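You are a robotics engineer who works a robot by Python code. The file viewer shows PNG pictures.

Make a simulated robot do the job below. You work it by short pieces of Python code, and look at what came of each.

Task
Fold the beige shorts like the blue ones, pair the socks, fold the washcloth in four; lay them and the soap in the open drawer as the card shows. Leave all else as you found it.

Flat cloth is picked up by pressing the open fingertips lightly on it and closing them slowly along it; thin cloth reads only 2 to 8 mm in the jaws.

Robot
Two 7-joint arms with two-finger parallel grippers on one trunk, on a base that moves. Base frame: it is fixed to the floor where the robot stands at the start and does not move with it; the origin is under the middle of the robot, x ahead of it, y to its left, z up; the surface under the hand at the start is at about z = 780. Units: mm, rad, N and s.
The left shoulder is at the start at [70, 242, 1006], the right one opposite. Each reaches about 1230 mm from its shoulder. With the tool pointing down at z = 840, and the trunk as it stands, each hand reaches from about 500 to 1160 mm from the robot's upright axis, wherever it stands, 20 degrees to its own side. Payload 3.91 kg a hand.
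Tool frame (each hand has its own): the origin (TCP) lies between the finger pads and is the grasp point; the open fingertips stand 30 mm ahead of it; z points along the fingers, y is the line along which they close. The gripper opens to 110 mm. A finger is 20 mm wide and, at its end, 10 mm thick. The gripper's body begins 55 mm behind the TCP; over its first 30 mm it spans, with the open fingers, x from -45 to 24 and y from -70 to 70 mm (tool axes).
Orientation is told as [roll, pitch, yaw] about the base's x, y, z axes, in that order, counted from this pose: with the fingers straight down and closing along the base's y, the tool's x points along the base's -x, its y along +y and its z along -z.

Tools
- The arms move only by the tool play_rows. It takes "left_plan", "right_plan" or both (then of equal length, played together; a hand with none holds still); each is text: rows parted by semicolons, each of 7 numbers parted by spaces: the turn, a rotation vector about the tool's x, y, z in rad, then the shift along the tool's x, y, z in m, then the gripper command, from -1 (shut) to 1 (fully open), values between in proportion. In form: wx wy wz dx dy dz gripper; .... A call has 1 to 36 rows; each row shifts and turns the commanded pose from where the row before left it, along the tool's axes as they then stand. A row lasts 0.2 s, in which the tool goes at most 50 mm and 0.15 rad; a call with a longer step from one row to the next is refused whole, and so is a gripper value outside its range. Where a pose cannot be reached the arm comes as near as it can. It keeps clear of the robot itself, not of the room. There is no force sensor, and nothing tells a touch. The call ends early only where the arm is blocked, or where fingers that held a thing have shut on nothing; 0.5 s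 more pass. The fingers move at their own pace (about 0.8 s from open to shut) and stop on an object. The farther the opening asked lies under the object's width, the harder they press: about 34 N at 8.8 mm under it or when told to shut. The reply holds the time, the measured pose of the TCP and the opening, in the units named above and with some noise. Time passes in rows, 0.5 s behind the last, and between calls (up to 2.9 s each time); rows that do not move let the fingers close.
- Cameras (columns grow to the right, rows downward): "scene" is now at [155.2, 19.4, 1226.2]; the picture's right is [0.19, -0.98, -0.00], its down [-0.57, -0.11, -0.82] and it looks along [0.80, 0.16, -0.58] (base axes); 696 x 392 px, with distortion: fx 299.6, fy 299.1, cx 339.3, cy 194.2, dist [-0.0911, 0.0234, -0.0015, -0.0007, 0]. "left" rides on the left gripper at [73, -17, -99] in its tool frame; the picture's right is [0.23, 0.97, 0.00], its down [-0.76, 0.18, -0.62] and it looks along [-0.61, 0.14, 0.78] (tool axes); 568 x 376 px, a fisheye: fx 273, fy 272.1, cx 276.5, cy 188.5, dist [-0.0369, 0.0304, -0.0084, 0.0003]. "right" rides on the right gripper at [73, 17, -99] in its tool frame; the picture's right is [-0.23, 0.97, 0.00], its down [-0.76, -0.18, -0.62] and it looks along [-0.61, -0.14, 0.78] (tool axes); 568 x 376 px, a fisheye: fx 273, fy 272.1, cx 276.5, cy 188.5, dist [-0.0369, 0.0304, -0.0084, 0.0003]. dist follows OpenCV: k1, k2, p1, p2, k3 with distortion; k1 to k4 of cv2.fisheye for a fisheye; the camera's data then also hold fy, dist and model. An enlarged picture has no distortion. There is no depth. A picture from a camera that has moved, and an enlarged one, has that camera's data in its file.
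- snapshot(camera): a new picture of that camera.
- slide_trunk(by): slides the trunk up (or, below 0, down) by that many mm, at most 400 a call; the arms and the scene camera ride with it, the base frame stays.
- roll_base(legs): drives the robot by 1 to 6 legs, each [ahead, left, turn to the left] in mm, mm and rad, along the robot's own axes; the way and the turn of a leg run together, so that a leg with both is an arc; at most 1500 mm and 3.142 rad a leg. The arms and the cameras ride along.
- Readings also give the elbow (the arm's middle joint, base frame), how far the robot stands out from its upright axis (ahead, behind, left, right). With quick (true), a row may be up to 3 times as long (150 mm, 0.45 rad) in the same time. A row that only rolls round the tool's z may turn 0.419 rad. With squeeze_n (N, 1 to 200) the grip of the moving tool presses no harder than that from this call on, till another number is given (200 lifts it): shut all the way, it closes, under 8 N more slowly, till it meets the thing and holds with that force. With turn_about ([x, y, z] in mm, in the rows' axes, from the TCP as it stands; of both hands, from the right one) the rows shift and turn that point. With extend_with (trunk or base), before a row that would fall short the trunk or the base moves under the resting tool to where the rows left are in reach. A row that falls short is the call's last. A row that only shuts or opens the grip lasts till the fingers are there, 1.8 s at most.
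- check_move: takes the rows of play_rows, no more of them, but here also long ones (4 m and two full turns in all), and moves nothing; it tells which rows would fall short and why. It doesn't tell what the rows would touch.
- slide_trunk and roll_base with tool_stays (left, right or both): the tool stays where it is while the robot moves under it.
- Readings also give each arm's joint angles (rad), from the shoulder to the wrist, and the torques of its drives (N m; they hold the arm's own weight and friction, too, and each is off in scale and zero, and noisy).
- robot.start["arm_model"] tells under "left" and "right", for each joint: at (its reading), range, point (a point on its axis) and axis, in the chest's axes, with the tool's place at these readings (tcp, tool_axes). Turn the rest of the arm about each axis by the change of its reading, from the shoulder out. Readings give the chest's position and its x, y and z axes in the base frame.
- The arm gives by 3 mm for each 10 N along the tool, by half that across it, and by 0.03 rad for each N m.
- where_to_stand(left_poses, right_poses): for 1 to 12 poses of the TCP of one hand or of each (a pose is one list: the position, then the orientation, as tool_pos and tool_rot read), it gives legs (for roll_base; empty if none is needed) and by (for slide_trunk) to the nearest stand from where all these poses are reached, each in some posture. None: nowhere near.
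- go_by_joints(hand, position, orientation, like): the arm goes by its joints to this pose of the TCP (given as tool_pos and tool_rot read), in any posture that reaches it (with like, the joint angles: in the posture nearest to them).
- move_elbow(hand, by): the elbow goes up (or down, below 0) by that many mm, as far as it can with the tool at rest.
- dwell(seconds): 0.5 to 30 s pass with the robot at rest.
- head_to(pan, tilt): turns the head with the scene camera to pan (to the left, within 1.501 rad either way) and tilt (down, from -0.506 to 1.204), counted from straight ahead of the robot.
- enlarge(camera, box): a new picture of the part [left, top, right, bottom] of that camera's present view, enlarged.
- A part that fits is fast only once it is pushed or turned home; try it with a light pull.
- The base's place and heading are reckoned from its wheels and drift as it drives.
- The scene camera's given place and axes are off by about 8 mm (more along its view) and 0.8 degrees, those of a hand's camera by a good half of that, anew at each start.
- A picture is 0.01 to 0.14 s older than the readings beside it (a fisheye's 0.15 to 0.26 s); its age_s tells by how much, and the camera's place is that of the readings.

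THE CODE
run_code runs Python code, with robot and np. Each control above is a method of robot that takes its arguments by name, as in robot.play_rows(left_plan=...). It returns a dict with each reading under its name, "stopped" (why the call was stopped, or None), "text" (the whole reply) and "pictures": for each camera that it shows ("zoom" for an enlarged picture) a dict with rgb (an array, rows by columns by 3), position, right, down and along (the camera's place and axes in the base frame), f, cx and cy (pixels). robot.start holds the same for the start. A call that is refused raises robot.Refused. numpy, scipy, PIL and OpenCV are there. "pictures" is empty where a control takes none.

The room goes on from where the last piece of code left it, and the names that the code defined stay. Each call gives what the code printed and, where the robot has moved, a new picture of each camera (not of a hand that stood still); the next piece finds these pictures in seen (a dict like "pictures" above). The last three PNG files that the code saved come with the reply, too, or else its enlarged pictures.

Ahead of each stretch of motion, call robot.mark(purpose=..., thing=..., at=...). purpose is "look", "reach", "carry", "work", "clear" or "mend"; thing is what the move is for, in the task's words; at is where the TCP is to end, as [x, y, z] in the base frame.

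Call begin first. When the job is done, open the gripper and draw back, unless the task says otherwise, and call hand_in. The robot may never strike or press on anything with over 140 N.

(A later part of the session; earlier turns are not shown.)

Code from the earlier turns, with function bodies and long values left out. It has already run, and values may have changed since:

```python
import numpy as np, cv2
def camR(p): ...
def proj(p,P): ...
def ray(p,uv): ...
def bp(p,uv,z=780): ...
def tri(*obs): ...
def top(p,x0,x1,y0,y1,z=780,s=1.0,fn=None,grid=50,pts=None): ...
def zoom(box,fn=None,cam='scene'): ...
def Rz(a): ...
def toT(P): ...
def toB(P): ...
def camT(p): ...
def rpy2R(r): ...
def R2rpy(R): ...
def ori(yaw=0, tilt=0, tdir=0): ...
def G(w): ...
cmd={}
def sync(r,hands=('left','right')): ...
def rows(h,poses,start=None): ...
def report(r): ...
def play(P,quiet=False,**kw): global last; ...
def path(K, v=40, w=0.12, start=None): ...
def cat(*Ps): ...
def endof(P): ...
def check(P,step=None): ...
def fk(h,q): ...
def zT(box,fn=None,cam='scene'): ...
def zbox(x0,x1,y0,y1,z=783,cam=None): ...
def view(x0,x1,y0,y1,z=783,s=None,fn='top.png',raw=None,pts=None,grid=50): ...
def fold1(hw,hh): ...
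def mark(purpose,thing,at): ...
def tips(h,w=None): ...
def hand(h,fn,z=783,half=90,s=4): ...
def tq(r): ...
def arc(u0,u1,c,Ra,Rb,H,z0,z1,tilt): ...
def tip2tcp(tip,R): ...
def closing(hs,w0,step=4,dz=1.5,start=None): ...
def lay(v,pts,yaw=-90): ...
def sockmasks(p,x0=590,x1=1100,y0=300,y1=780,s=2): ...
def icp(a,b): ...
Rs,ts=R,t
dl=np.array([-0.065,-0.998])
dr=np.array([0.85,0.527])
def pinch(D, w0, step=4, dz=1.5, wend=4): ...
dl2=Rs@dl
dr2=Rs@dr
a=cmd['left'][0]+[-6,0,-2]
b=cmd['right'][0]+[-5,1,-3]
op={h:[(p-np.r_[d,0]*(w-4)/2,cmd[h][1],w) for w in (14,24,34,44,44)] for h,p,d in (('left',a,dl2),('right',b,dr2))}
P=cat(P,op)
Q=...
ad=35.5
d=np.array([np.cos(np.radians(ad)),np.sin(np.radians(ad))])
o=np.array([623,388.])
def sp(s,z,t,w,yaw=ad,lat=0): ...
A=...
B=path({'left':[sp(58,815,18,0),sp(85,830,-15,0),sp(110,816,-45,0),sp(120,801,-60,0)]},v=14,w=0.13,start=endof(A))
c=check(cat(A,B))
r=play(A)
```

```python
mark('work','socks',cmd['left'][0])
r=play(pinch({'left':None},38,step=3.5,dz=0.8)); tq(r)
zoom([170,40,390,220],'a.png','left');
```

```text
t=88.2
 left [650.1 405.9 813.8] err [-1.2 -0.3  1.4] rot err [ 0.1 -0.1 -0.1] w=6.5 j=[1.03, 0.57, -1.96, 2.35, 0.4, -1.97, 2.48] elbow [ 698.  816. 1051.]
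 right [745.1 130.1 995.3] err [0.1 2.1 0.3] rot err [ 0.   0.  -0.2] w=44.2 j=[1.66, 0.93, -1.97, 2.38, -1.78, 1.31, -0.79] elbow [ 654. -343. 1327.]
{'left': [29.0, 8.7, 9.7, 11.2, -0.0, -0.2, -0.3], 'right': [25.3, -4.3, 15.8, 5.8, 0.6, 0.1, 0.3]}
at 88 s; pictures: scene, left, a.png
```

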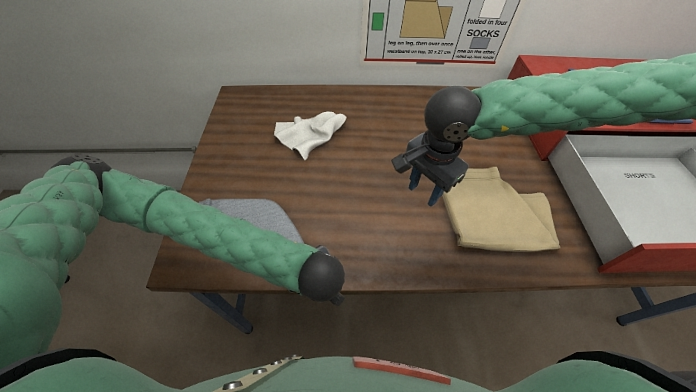

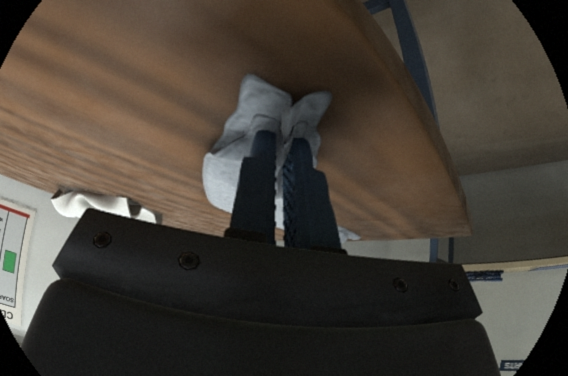

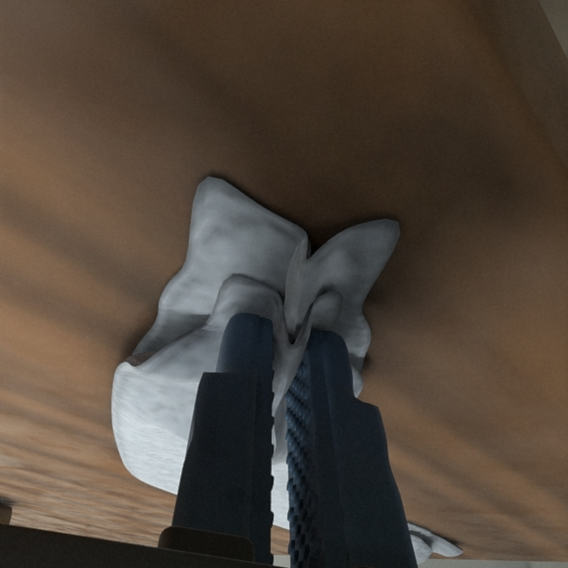

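```python
B=path({'left':[sp(58,815,20,0),sp(85,832,-15,0),sp(110,818,-45,0),sp(121,803,-60,0)]},v=14,w=0.13)
mark('work','socks',B['left'][-1][0])
r=play(B)
zs=view(590,900,330,760,s=2.2,raw='a.png',z=786)
```

```text
t=91.7
 left [741.9 472.5 817.9] err [-0.8  1.1 -0.1] rot err [-0.3 -0.1 -0.1] w=6.5 j=[0.9, 0.89, -1.48, 1.84, 2.11, -1.37, 1.33] elbow [ 590.  951. 1082.]
 right [745.1 131.4 995.6] err [0.1 3.4 0.6] rot err [-0.2  0.  -0.2] w=44.2 j=[1.67, 0.93, -1.97, 2.39, -1.78, 1.31, -0.79] elbow [ 653. -344. 1326.]
at 92 s; pictures: scene, left, a.png, top.png
```

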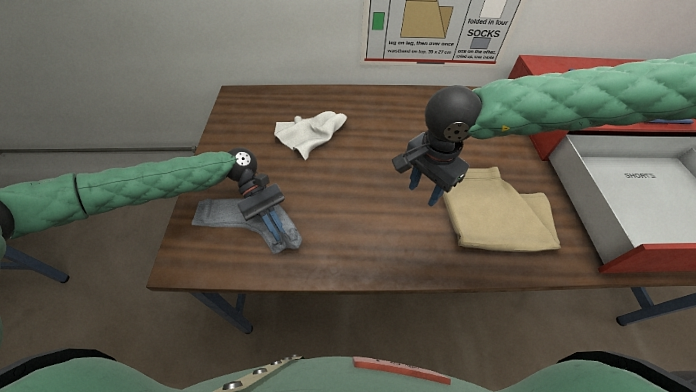

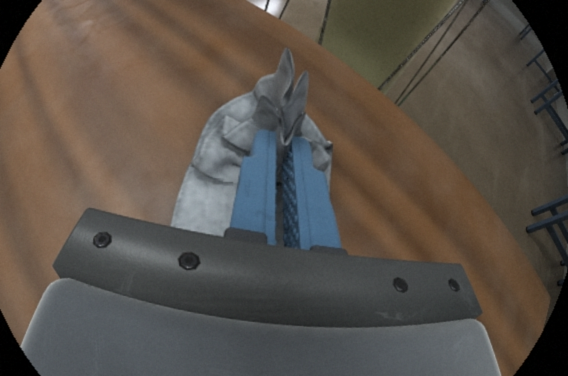

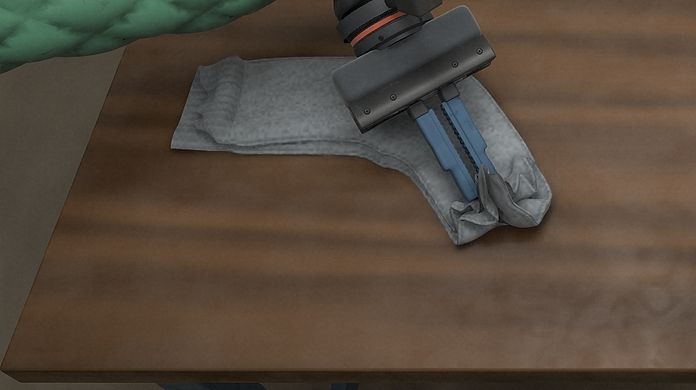

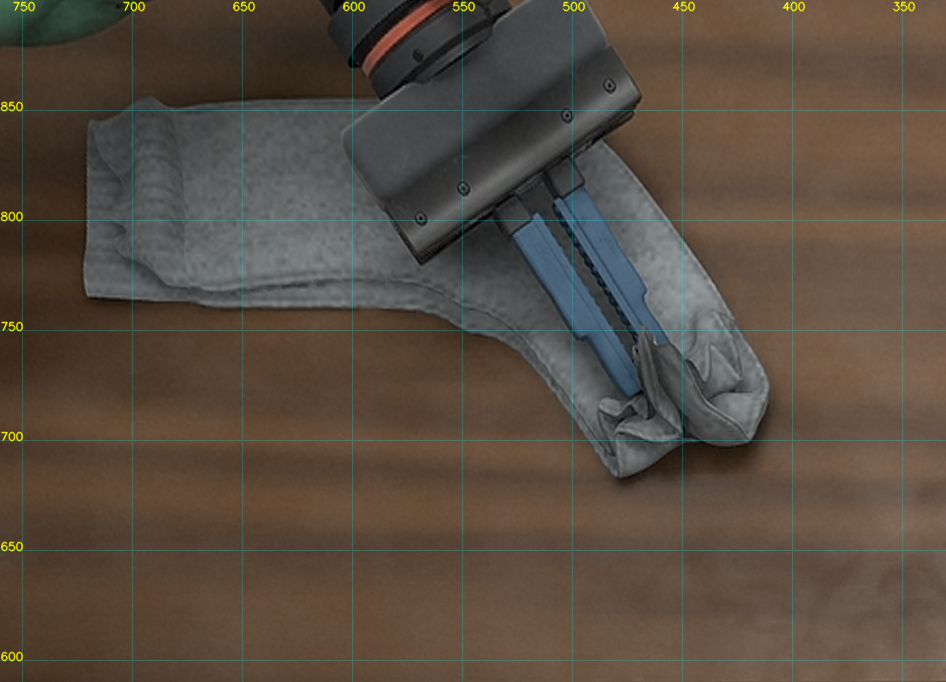

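```python
B=path({'left':[sp(133,804,-66,0)]},v=8,w=0.08)
e=B['left'][-1]; B['left']+=[(e[0],e[1],44)]
C=path({'left':[sp(155,825,-60,44),sp(150,900,-25,44,yaw=0,lat=30)]},v=[20,35],w=0.14,start=endof(B))
c=check(cat(B,C))
if 'every row' in c['text']:
    r=play(B,quiet=True); mark('clear','socks',C['left'][-1][0]); r=play(C)
    zs=view(620,900,350,650,s=3,raw='a.png',z=790)
```

```text
every row is in reach
t=95.8
 left [736.6 506.3 927.3] err [-1.5  1.4  0.1] rot err [-0. -0.  0.] w=44.5 j=[1.09, 1.03, -1.47, 2.21, 1.61, -1.38, 1.12] elbow [ 575.  999. 1168.]
 right [744.8 131.3 995.7] err [-0.2  3.3  0.7] rot err [-0.2  0.  -0.2] w=44.2 j=[1.66, 0.93, -1.97, 2.38, -1.78, 1.31, -0.79] elbow [ 653. -344. 1326.]
at 96 s; pictures: scene, left, a.png, top.png
```

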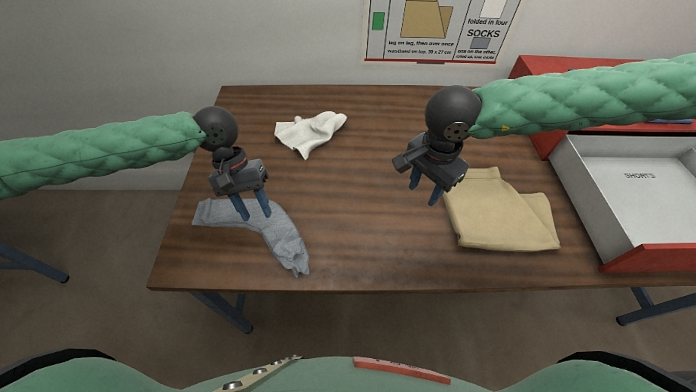

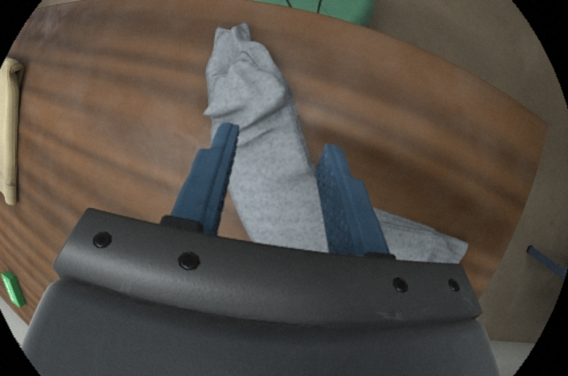

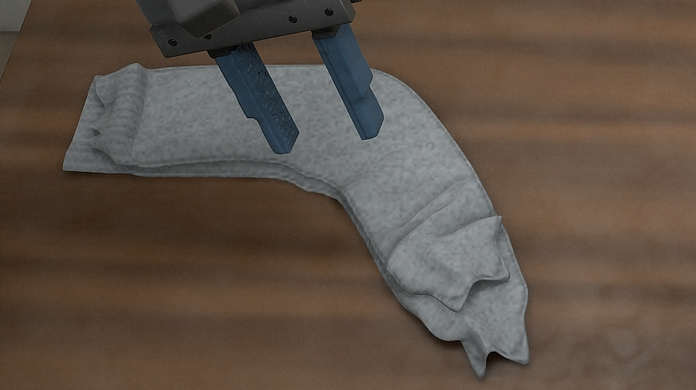

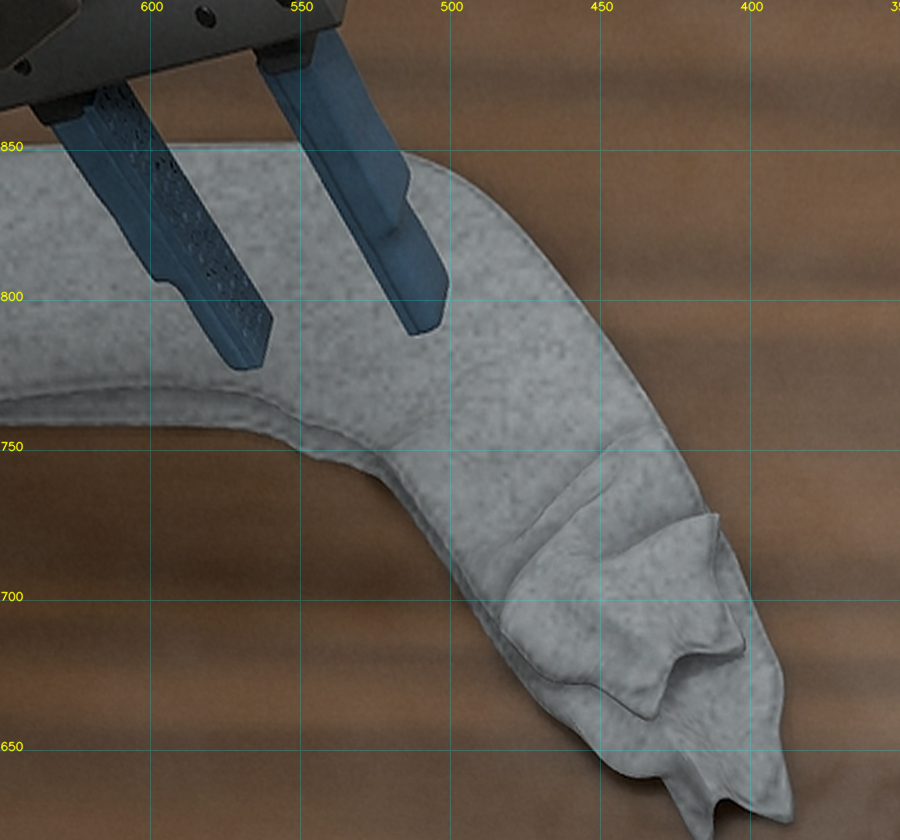

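```python
za_=zT([270,230,330,282],'a.png'); zb_=zT([185,10,305,150],'b.png','left')
```

```text
at 96 s; pictures: a.png, b.png
```

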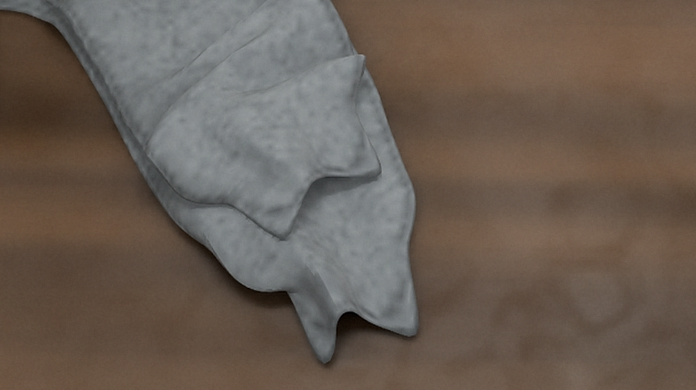

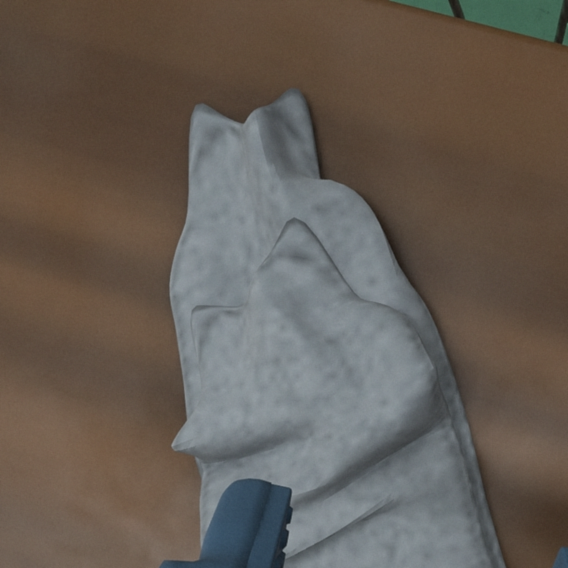

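```python
n=np.array([-d[1],d[0]])
for nm,a,b in [('low L',[325,363],[293,89]),('low R',[415,335],[198,103]),('top L',[284,238],[294,218]),('top R',[379,175],[193,310]),('top notch',[318,179],[250,300]),('top spike',[363,55],[172,447]),('top left side',[147,147],[440,400])]:
    P_,e=tri((za_,a),(zb_,b)); print(nm,P_,e,'s,lat',((P_[:2]-o)@d).round(),((P_[:2]-o)@n).round())
```

```text
low L [621.7 415.6 777.7] [array([ 3. , -2.5]), array([ 3.8, -2.1])] s,lat 15.0 23.0
low R [631.2 386.9 776.7] [array([ 1., -1.]), array([ 1.3, -0.8])] s,lat 6.0 -6.0
top L [657.7 430.3 797.2] [array([ 2.8, -2.5]), array([ 3.7, -2.1])] s,lat 53.0 14.0
top R [686.6 401.2 785.2] [array([ 3.7, -4.4]), array([ 5.2, -3.6])] s,lat 59.0 -26.0
top notch [680.7 421.2 793.9] [array([ 3. , -3.1]), array([ 4. , -2.5])] s,lat 66.0 -7.0
top spike [726.1 408.4 799.3] [array([ 3.4, -5.1]), array([ 5.4, -4.4])] s,lat 96.0 -43.0
top left side [693.3 482.1 791.1] [array([ 3.1, -2.2]), array([ 3.9, -1.7])] s,lat 112.0 36.0
at 96 s; pictures: none, as the robot has not moved
```

```python
A=path({'left':[sp(75,845,22,76,yaw=28,lat=0),sp(80,812,33,76,lat=-4),sp(80,796,33,76,lat=-4)]},v=[40,20,10],w=0.14)
c=check(A)
if 'every row' in c['text']:
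    mark('mend','socks',A['left'][-1][0]); r=play(A)
    zb_=zT([160,30,400,230],'b.png','left')
```

```text
every row is in reach
t=99.1
 left [676.1 420.8 821.1] err [-1.   1.1 -0.1] rot err [0.2 0.  0. ] w=75.8 j=[0.94, 0.65, -1.8, 2.35, 0.37, -1.94, 2.33] elbow [ 659.  854. 1034.]
 right [745.1 130.2 995.3] err [0.1 2.2 0.3] rot err [ 0.   0.  -0.2] w=44.2 j=[1.67, 0.93, -1.97, 2.38, -1.78, 1.31, -0.79] elbow [ 653. -344. 1326.]
at 99 s; pictures: scene, left, b.png
```

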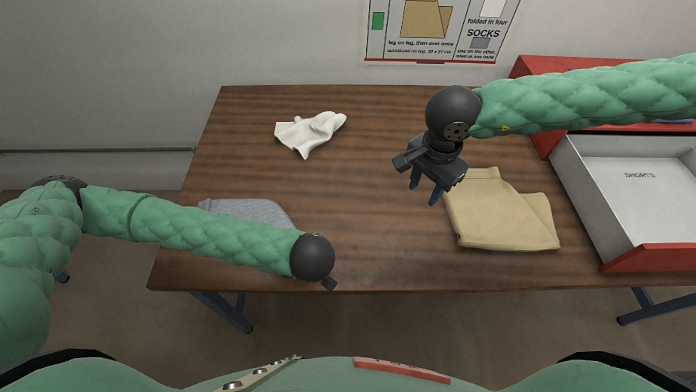

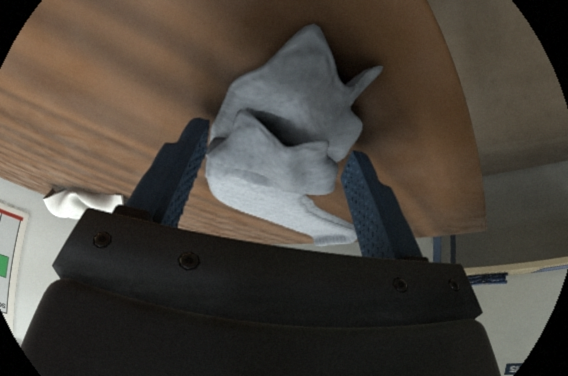

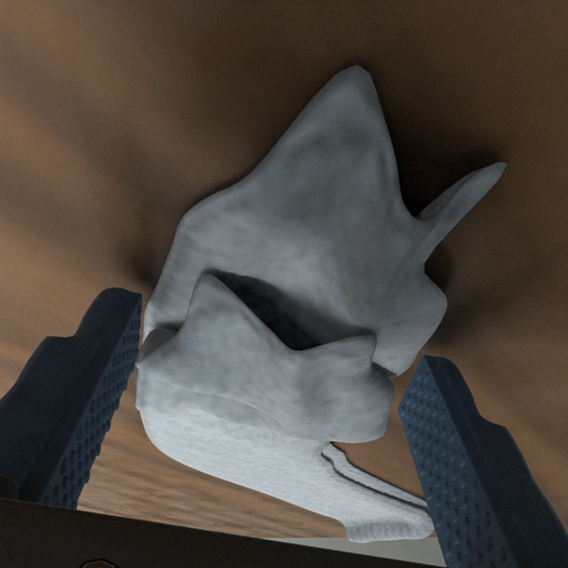

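```python
r=play(pinch({'left':None},76,step=8,dz=3))
zb_=zT([160,30,400,230],'b.png','left')
```

```text
t=103.1
 left [676.1 420.7 823.3] err [-1.   1.  -0.9] rot err [0.2 0.3 0.1] w=3.8 j=[0.95, 0.65, -1.8, 2.35, 0.38, -1.94, 2.33] elbow [ 662.  853. 1037.]
 right [745.1 130.2 995.3] err [0.1 2.2 0.3] rot err [ 0.   0.  -0.2] w=44.2 j=[1.67, 0.93, -1.97, 2.38, -1.78, 1.31, -0.79] elbow [ 653. -344. 1326.]
at 103 s; pictures: scene, left, b.png
```

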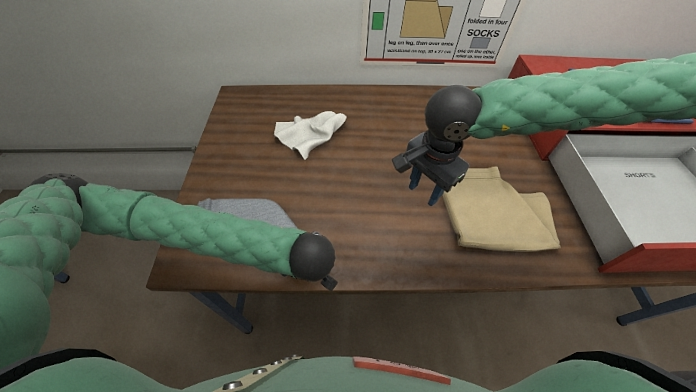

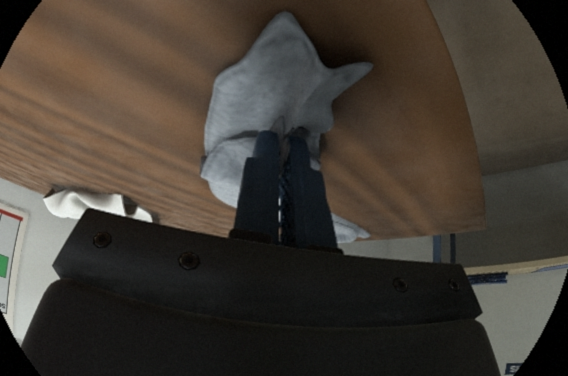

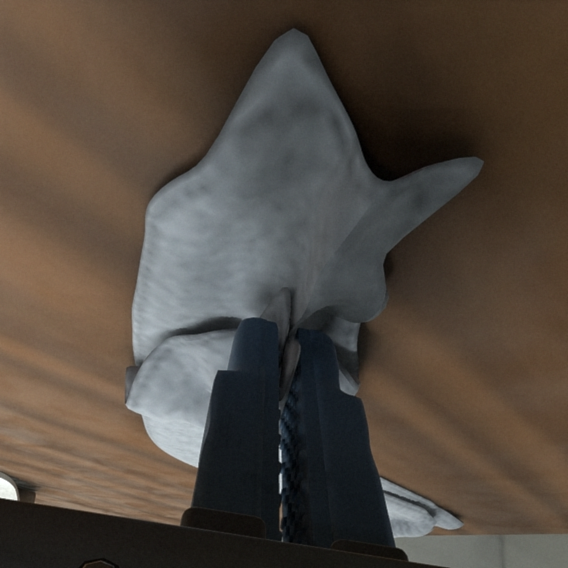

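```python
A=path({'left':[sp(62,808,32,0,lat=-3),sp(30,802,31,0,lat=0)]},v=10)
c=check(A)
if 'every row' in c['text']:
    mark('mend','socks',A['left'][-1][0]); r=play(A)
    zb_=zT([160,30,400,230],'b.png','left')
    zr=camT(robot.snapshot(camera='right')['pictures']['right'])
```

```text
every row is in reach
t=105.0
 left [634.1 395.8 827.4] err [-0.7  1.3 -0.3] rot err [-0.1  0.1 -0.1] w=3.8 j=[0.9, 0.59, -1.8, 2.39, 0.38, -2.0, 2.39] elbow [ 661.  828. 1011.]
 right [745.2 130.3 995.4] err [0.2 2.3 0.4] rot err [ 0.   0.  -0.1] w=44.2 j=[1.66, 0.93, -1.97, 2.38, -1.78, 1.31, -0.79] elbow [ 654. -343. 1326.]
at 105 s; pictures: scene, left, b.png
```

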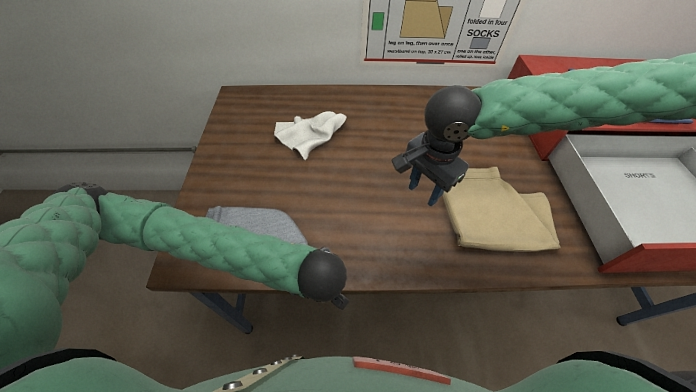

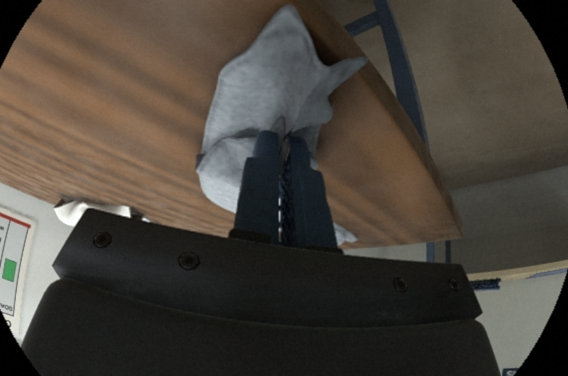

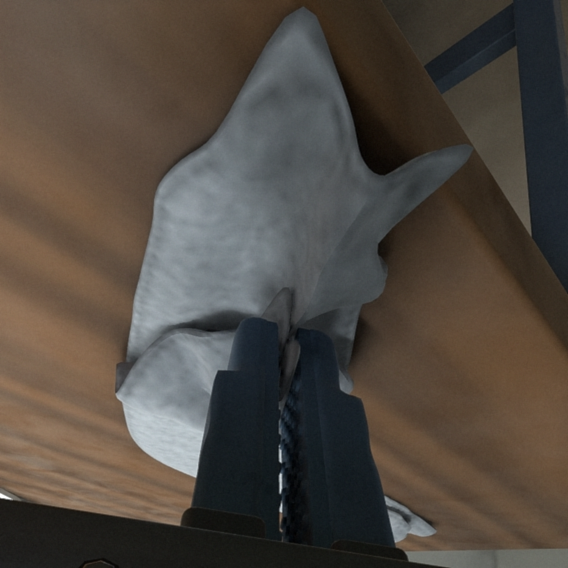

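```python
e=cmd['left']; B={'left':[(e[0]+[0,0,-3],e[1],50)]}
C=path({'left':[sp(28,835,25,50),([740,625,900],ori(-5),46)]},v=[18,42],w=0.14,start=endof(B))
c=check(cat(B,C))
if 'every row' in c['text']:
    mark('mend','socks',C['left'][-1][0]); r=play(B,quiet=True); r=play(C)
    zs=view(560,900,330,760,s=2.2,raw='a.png',z=786)
```

```text
every row is in reach
t=109.1
 left [739.6 626.3 898.3] err [-0.4  1.3 -1.7] rot err [-0.3  0.1 -0.2] w=47.5 j=[1.19, 1.23, -1.66, 2.31, 1.16, -1.33, 1.05] elbow [ 499. 1050. 1223.]
 right [745.1 131.9 995.7] err [0.1 3.9 0.7] rot err [-0.2  0.  -0.2] w=44.2 j=[1.66, 0.93, -1.97, 2.38, -1.78, 1.31, -0.79] elbow [ 653. -344. 1326.]
at 109 s; pictures: scene, left, a.png, top.png
```

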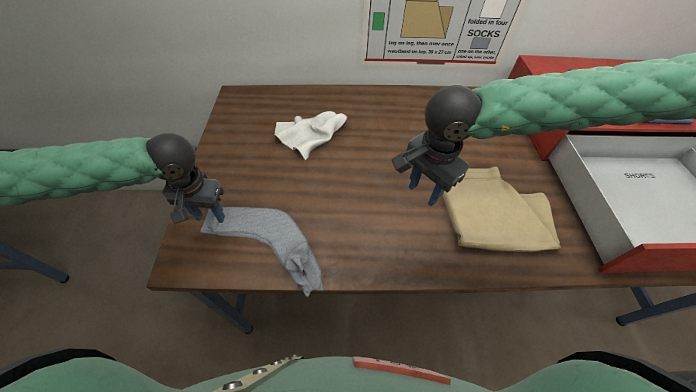

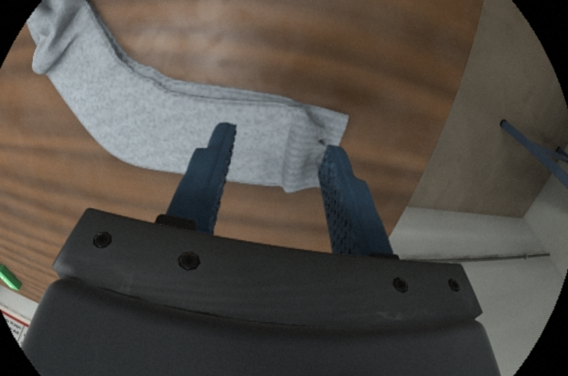

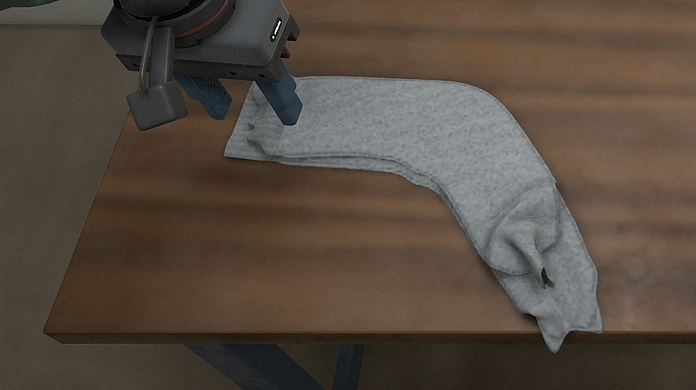

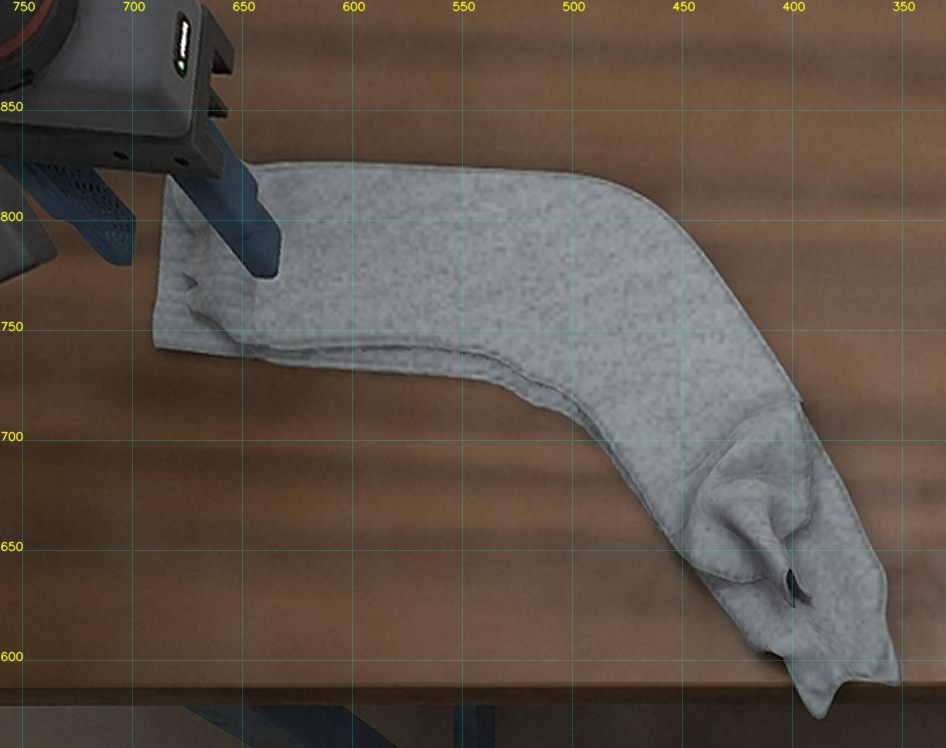

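```python
gl=np.array([784,652.])
A=path({'left':[([*gl,835],ori(-2),44),([*gl,809.5],None,44)]},v=[25,9])
c=check(A)
if 'every row' in c['text']:
    mark('mend','socks',A['left'][-1][0]); r=play(A); tq(r)
    r=play(pinch({'left':np.array([0,-1.])},44,step=3.5,dz=1.5))
    zb_=zT([160,50,400,250],'b.png','left')
```

```text
every row is in reach
t=111.1
 left [783.6 652.7 813.4] err [-0.4  0.7  3.9] rot err [-0.4 -0.1 -0.2] w=44.5 j=[1.11, 1.17, -1.69, 2.12, 1.11, -1.21, 1.01] elbow [ 516. 1037. 1196.]
 right [744.  131.4 996.1] err [-1.   3.4  1.1] rot err [-0.2  0.  -0.1] w=44.2 j=[1.66, 0.93, -1.97, 2.38, -1.78, 1.31, -0.79] elbow [ 653. -344. 1326.]
{'left': [22.4, 17.0, 11.1, 4.2, -0.5, 0.1, -0.2], 'right': [24.5, -5.4, 16.2, 5.5, 0.6, -0.0, 0.1]}
t=113.1
 left [783.8 634.  813.7] err [-0.2  2.   2.7] rot err [-0.1 -0.2 -0.3] w=8.2 j=[1.11, 1.14, -1.68, 2.13, 1.09, -1.23, 1.05] elbow [ 528. 1030. 1188.]
 right [744.8 131.6 995.9] err [-0.2  3.6  0.9] rot err [-0.2  0.  -0.2] w=44.2 j=[1.66, 0.93, -1.97, 2.38, -1.78, 1.31, -0.79] elbow [ 653. -344. 1326.]
at 113 s; pictures: scene, left, b.png
```

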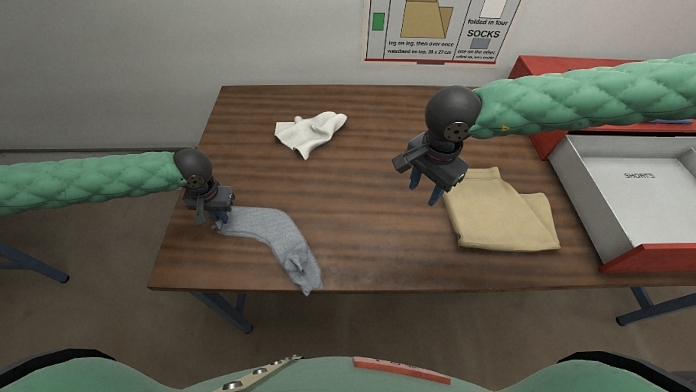

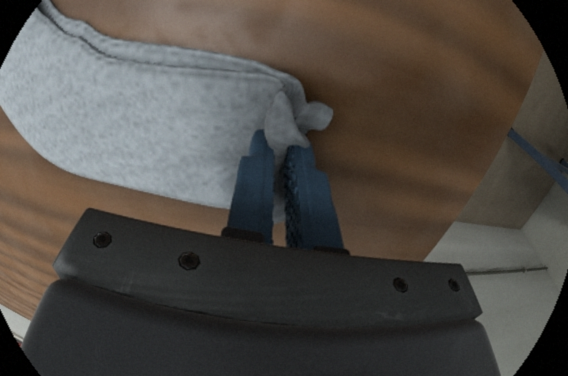

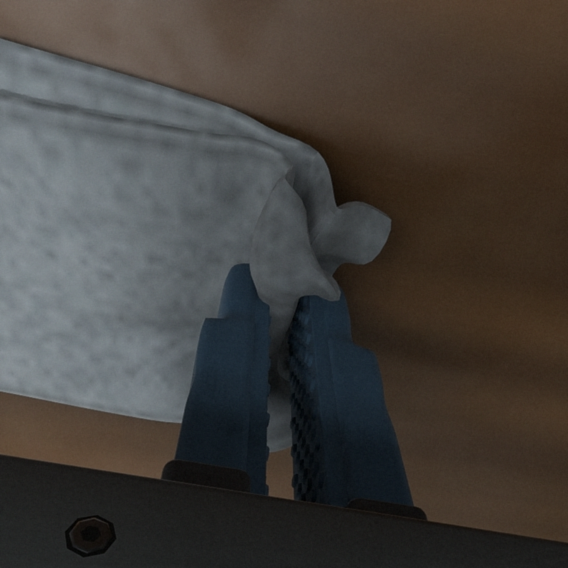

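```python
A=path({'left':[([784,585,880],ori(-1),0),([780,400,1080],ori(0),0),([800,320,1225],None,0)],'right':[([750,95,1000],None,44),([760,10,1005],None,44),([765,-10,1005],None,44)]},v=[22,36,32])
c=check(A)
if 'every row' in c['text']:
    mark('mend','socks',A['left'][-1][0]); r=play(A)
    zoom([230,40,470,280],'a.png')
```

```text
every row is in reach
t=117.8
 left [ 799.1  321.  1224.1] err [-0.9  1.  -0.9] rot err [-0.1 -0.1 -0.3] w=7.8 j=[1.59, 0.57, -1.35, 2.18, 1.7, -1.75, 1.61] elbow [ 773.  816. 1326.]
 right [ 764.2   -8.1 1005.8] err [-0.8  1.9  0.8] rot err [ 0.   0.  -0.2] w=44.2 j=[1.73, 1.22, -2.01, 2.35, -1.75, 1.33, -1.13] elbow [ 519. -428. 1328.]
at 118 s; pictures: scene, right, left, a.png
```

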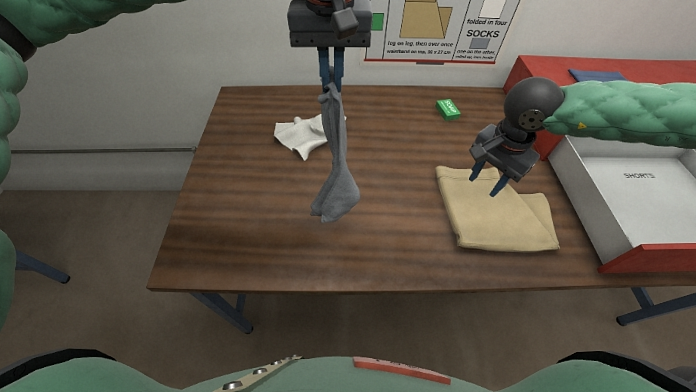

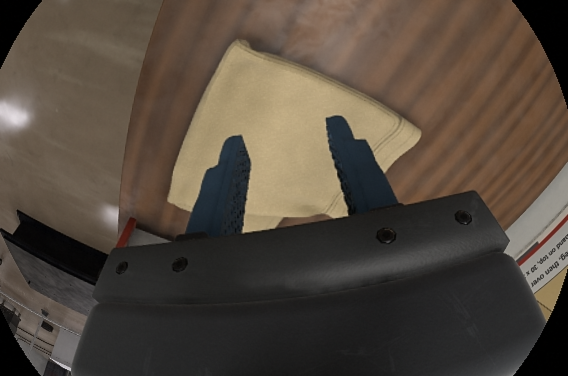

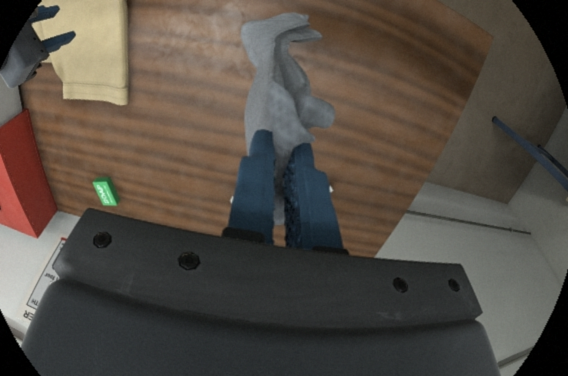

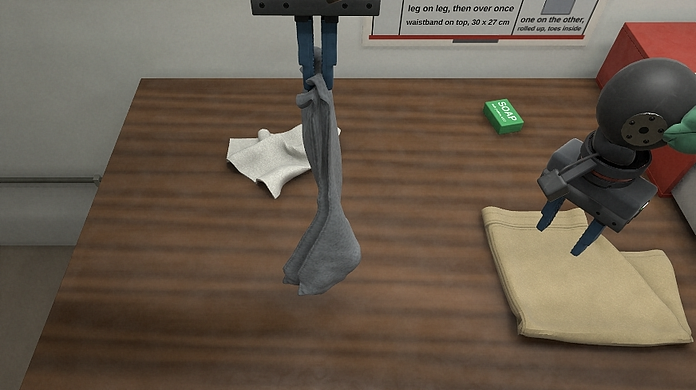

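```python
za_=zT([285,150,385,235],'a.png'); zb_=zT([215,0,355,140],'b.png','left')
```

```text
at 119 s; pictures: a.png, b.png
```

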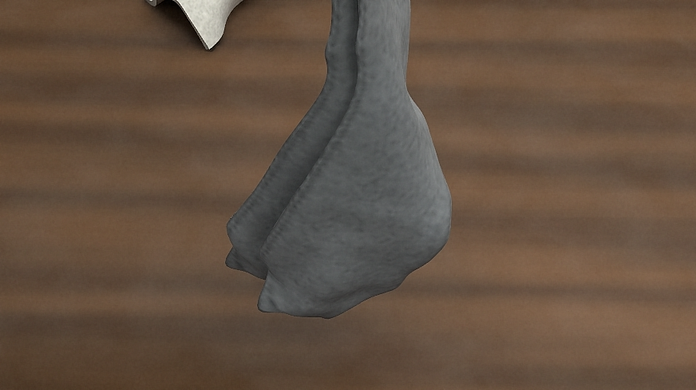

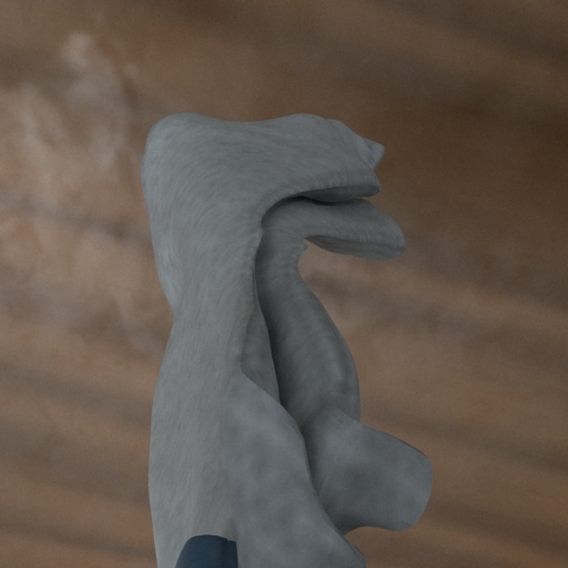

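```python
print(tri((za_,[260,308]),(zb_,[383,150])),tri((za_,[330,317]),(zb_,[310,115])),tri((za_,[445,235]),(zb_,[160,125])))
```

```text
(array([741.7, 368. , 876.2]), [array([-1.9, -0.3]), array([-2.1, -0.9])]) (array([736.9, 331.6, 875.2]), [array([-3.5, -0.3]), array([-4. , -1.4])]) (array([751.7, 272.3, 930.7]), [array([-2.6,  0.1]), array([-3.3, -0.8])])
at 119 s; pictures: none, as the robot has not moved
```

```python
A=path({'left':[([750,330,1145],ori(10),0),([825,375,1062],ori(5),0),([875,465,975],ori(3,10,-90),0),([878,590,880],ori(4,25,-86),0),([868,700,822],ori(5,42,-85),0)]},v=[28,26,28,28,22])
c=check(A)
if 'every row' in c['text']:
    mark('mend','socks',A['left'][-1][0]); r=play(A)
    zs=view(600,1060,280,760,s=2.0,raw='a.png',z=786)
```

```text
every row is in reach
t=125.6
 left [867.3 701.2 820.7] err [-0.7  1.2 -1.3] rot err [ 0.  -0.1 -0.2] w=7.2 j=[0.88, 1.25, -1.4, 1.81, 2.02, -0.8, 0.22] elbow [ 459. 1055. 1182.]
 right [ 764.2   -6.  1006.3] err [-0.8  4.   1.3] rot err [-0.2  0.  -0.2] w=44.2 j=[1.73, 1.22, -2.0, 2.35, -1.74, 1.33, -1.13] elbow [ 518. -428. 1326.]
at 126 s; pictures: scene, left, a.png, top.png
```

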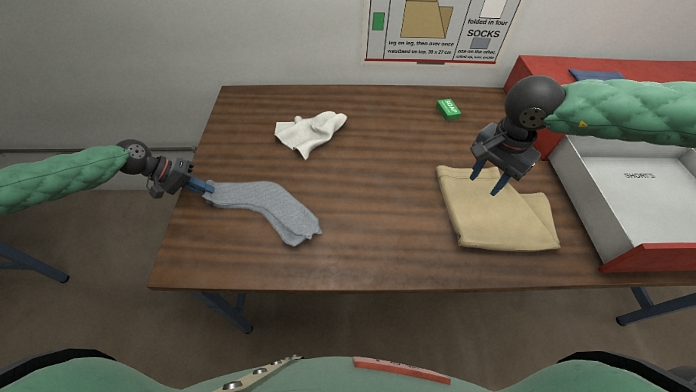

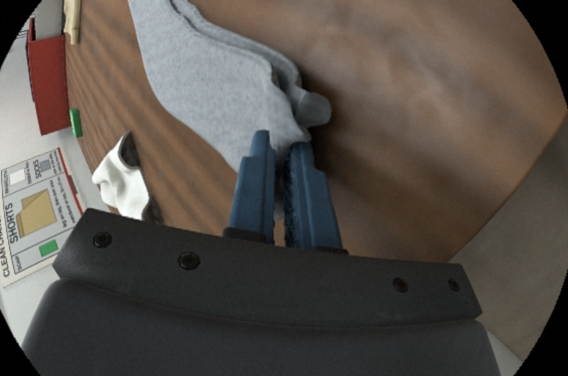

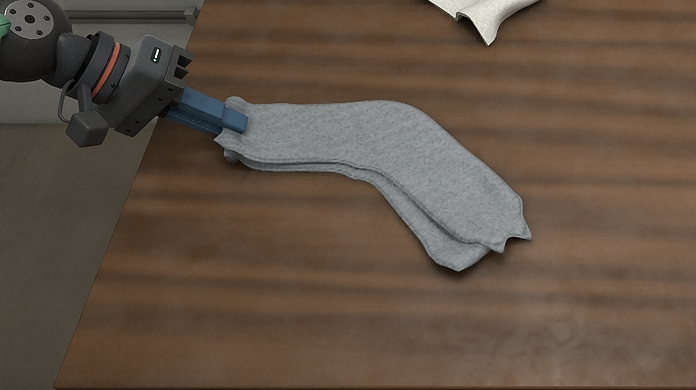

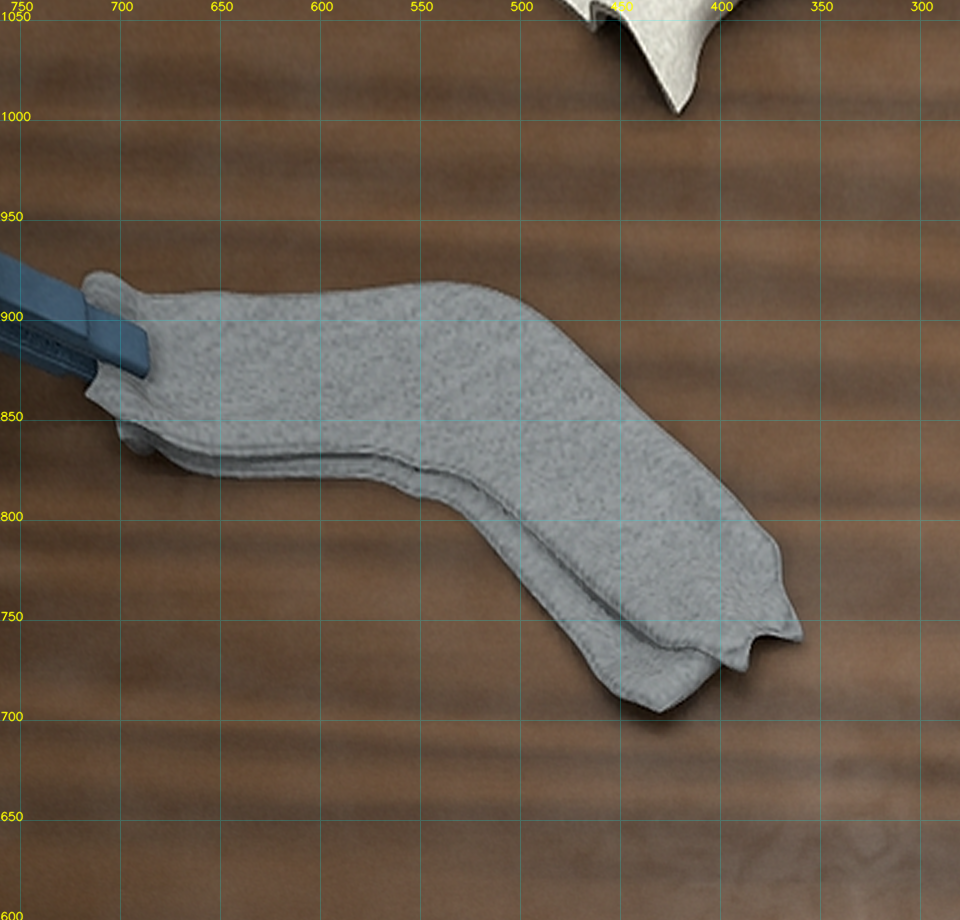

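```python
ad=42; d=np.array([np.cos(np.radians(ad)),np.sin(np.radians(ad))]); n=np.array([-d[1],d[0]]); o=np.array([724,395.])
def sp(s,z,t,w,yaw=None,lat=0):
    R=ori(ad if yaw is None else yaw,t,ad); p=o+d*s+lat*n
    return (tip2tcp([p[0],p[1]-1,z],R),R,w)
e=cmd['left']; B={'left':[(e[0]+[0,0,4],e[1],36)]}
C=path({'left':[(e[0]+[-3,38,30],ori(5,35,-85),40),([830,640,910],ori(15,10,-85),40)]},v=[16,35],w=0.14,start=endof(B))
c=check(cat(B,C))
if 'every row' in c['text']:
    mark('clear','socks',C['left'][-1][0]); r=play(B,quiet=True); r=play(C)
    zs=view(650,960,320,760,s=2.2,raw='a.png',z=786,pts=[o+d*22+n*20,o+d*22-n*20,o+d*98,o+d*190])
```

```text
every row is in reach
t=129.0
 left [829.8 641.2 908.2] err [-0.2  1.2 -1.8] rot err [ 0.   0.2 -0.3] w=39.2 j=[1.11, 1.21, -1.48, 2.12, 1.35, -1.22, 1.17] elbow [ 503. 1046. 1211.]
 right [ 764.6   -7.2 1005.9] err [-0.4  2.8  0.9] rot err [-0.2  0.  -0.2] w=44.2 j=[1.73, 1.22, -2.01, 2.34, -1.74, 1.33, -1.13] elbow [ 518. -429. 1326.]
at 129 s; pictures: scene, left, a.png, top.png
```

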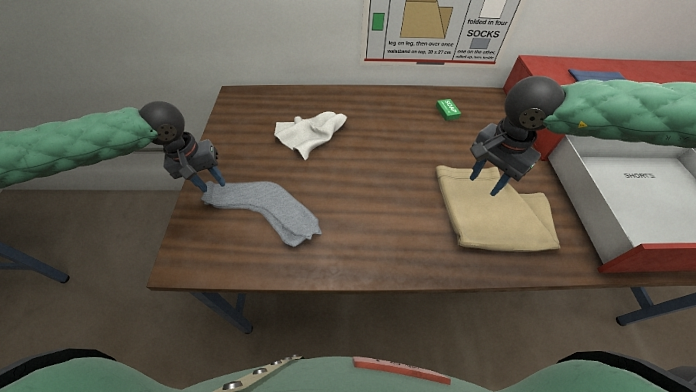

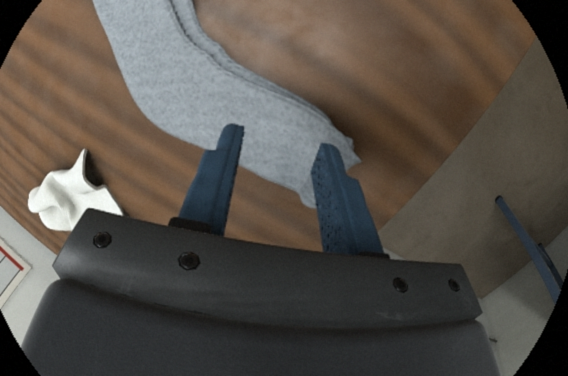

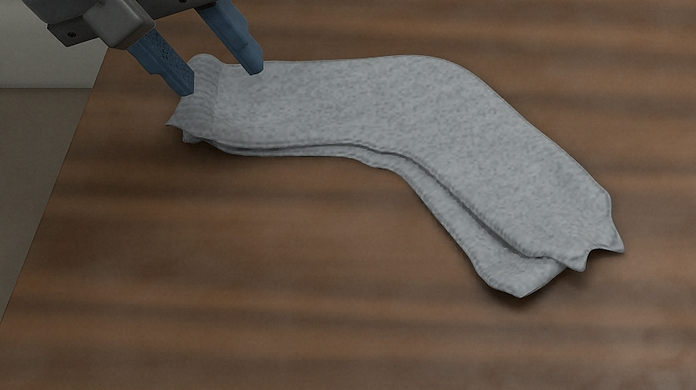

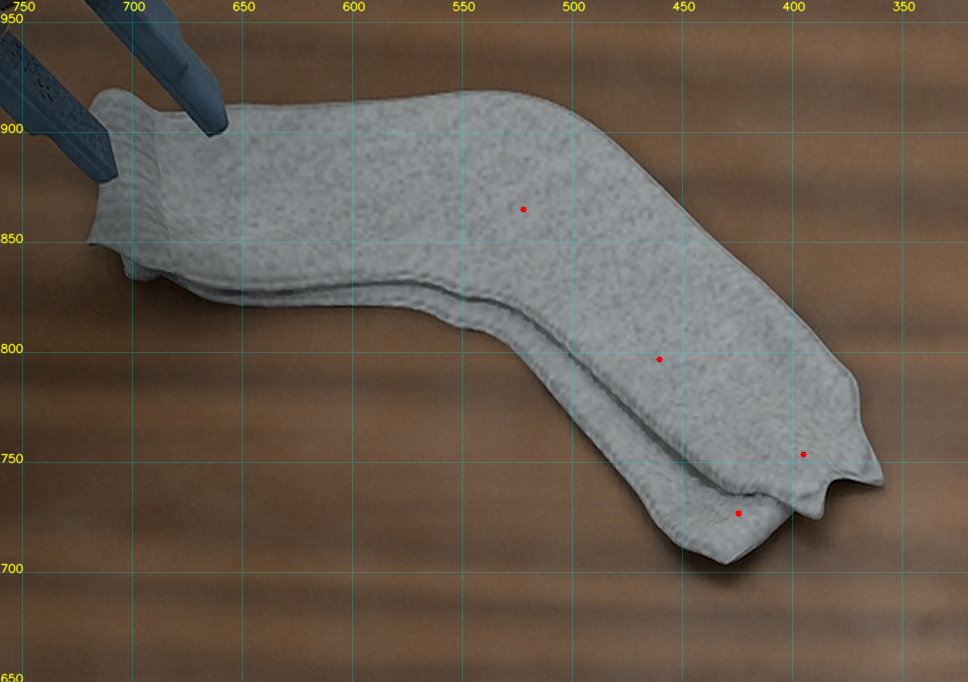

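```python
A=path({'left':[sp(40,860,26,56,yaw=38,lat=15),sp(35,812,35,56),sp(35,787.5,35,56)]},v=[45,22,9],w=0.14)
c=check(A)
if 'every row' in c['text']:
    mark('reach','socks',A['left'][-1][0]); r=play(A); tq(r)
    zb_=zT([160,30,400,230],'a.png','left')
    mark('work','socks',A['left'][-1][0])
    r=play(pinch({'left':None},56,step=5,dz=1.5))
    zb_=zT([160,30,400,230],'b.png','left')
```

```text
every row is in reach
t=132.2
 left [736.1 406.8 813. ] err [-1.1  0.9  0.9] rot err [ 0.1 -0.5  0.2] w=57.0 j=[0.97, 0.6, -1.75, 2.22, 0.43, -1.94, 2.37] elbow [ 680.  830. 1040.]
 right [ 764.5   -8.1 1005.5] err [-0.5  1.9  0.5] rot err [-0.1  0.1 -0.2] w=44.2 j=[1.73, 1.22, -2.0, 2.35, -1.74, 1.33, -1.13] elbow [ 519. -428. 1326.]
{'left': [31.1, 7.8, 10.6, 9.4, 0.1, 0.2, -0.4], 'right': [20.0, -6.8, 16.4, 5.2, 0.6, 0.2, 0.2]}
t=145.3
 left [736.7 406.3 813.6] err [-0.5  0.4  0. ] rot err [ 0.3 -0.2 -0.2] w=7.8 j=[0.98, 0.6, -1.76, 2.22, 0.44, -1.94, 2.37] elbow [ 683.  830. 1043.]
 right [ 764.5   -8.2 1005.7] err [-0.5  1.8  0.7] rot err [ 0.   0.  -0.2] w=44.2 j=[1.73, 1.22, -2.0, 2.35, -1.74, 1.33, -1.13] elbow [ 519. -428. 1326.]
at 145 s; pictures: scene, left, a.png, b.png
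```

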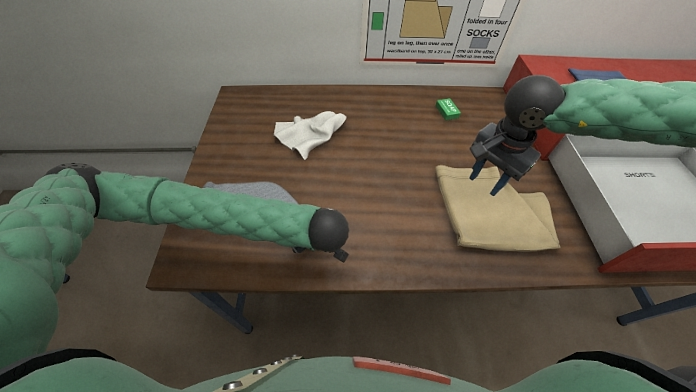

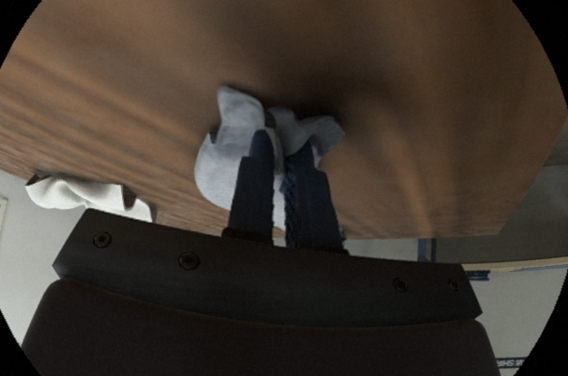

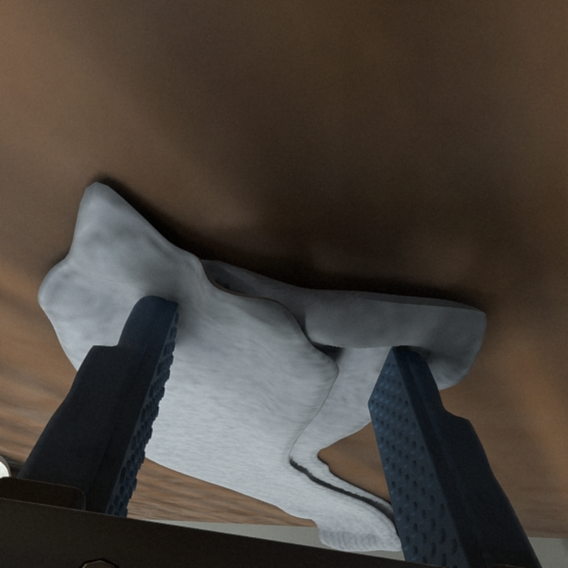

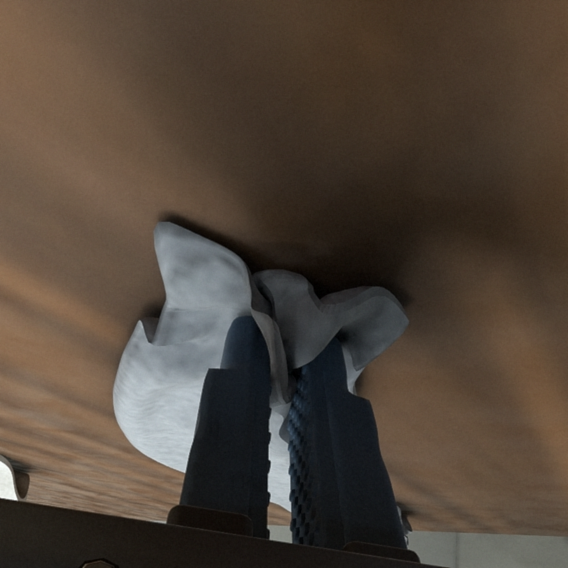

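```python
B=path({'left':[sp(48,822,20,0),sp(92,845,-14,0),sp(138,828,-45,0),sp(165,802,-64,0)]},v=16,w=0.13)
c=check(B)
if 'every row' in c['text']:
    mark('work','socks',B['left'][-1][0]); r=play(B)
    zs=view(700,960,380,760,s=2.4,raw='a.png',z=790,pts=[o+d*98,o+d*190])
```

```text
every row is in reach
t=149.0
 left [866.5 523.5 814. ] err [-0.2  1.  -1.2] rot err [-0.2  0.2  0.1] w=5.0 j=[0.81, 0.81, -1.22, 1.53, 2.16, -1.59, 1.28] elbow [ 595.  920. 1041.]
 right [ 764.6   -7.8 1005.8] err [-0.4  2.2  0.8] rot err [-0.1  0.1 -0.2] w=44.2 j=[1.73, 1.23, -2.0, 2.35, -1.74, 1.33, -1.13] elbow [ 517. -429. 1326.]
at 149 s; pictures: scene, left, a.png, top.png
```

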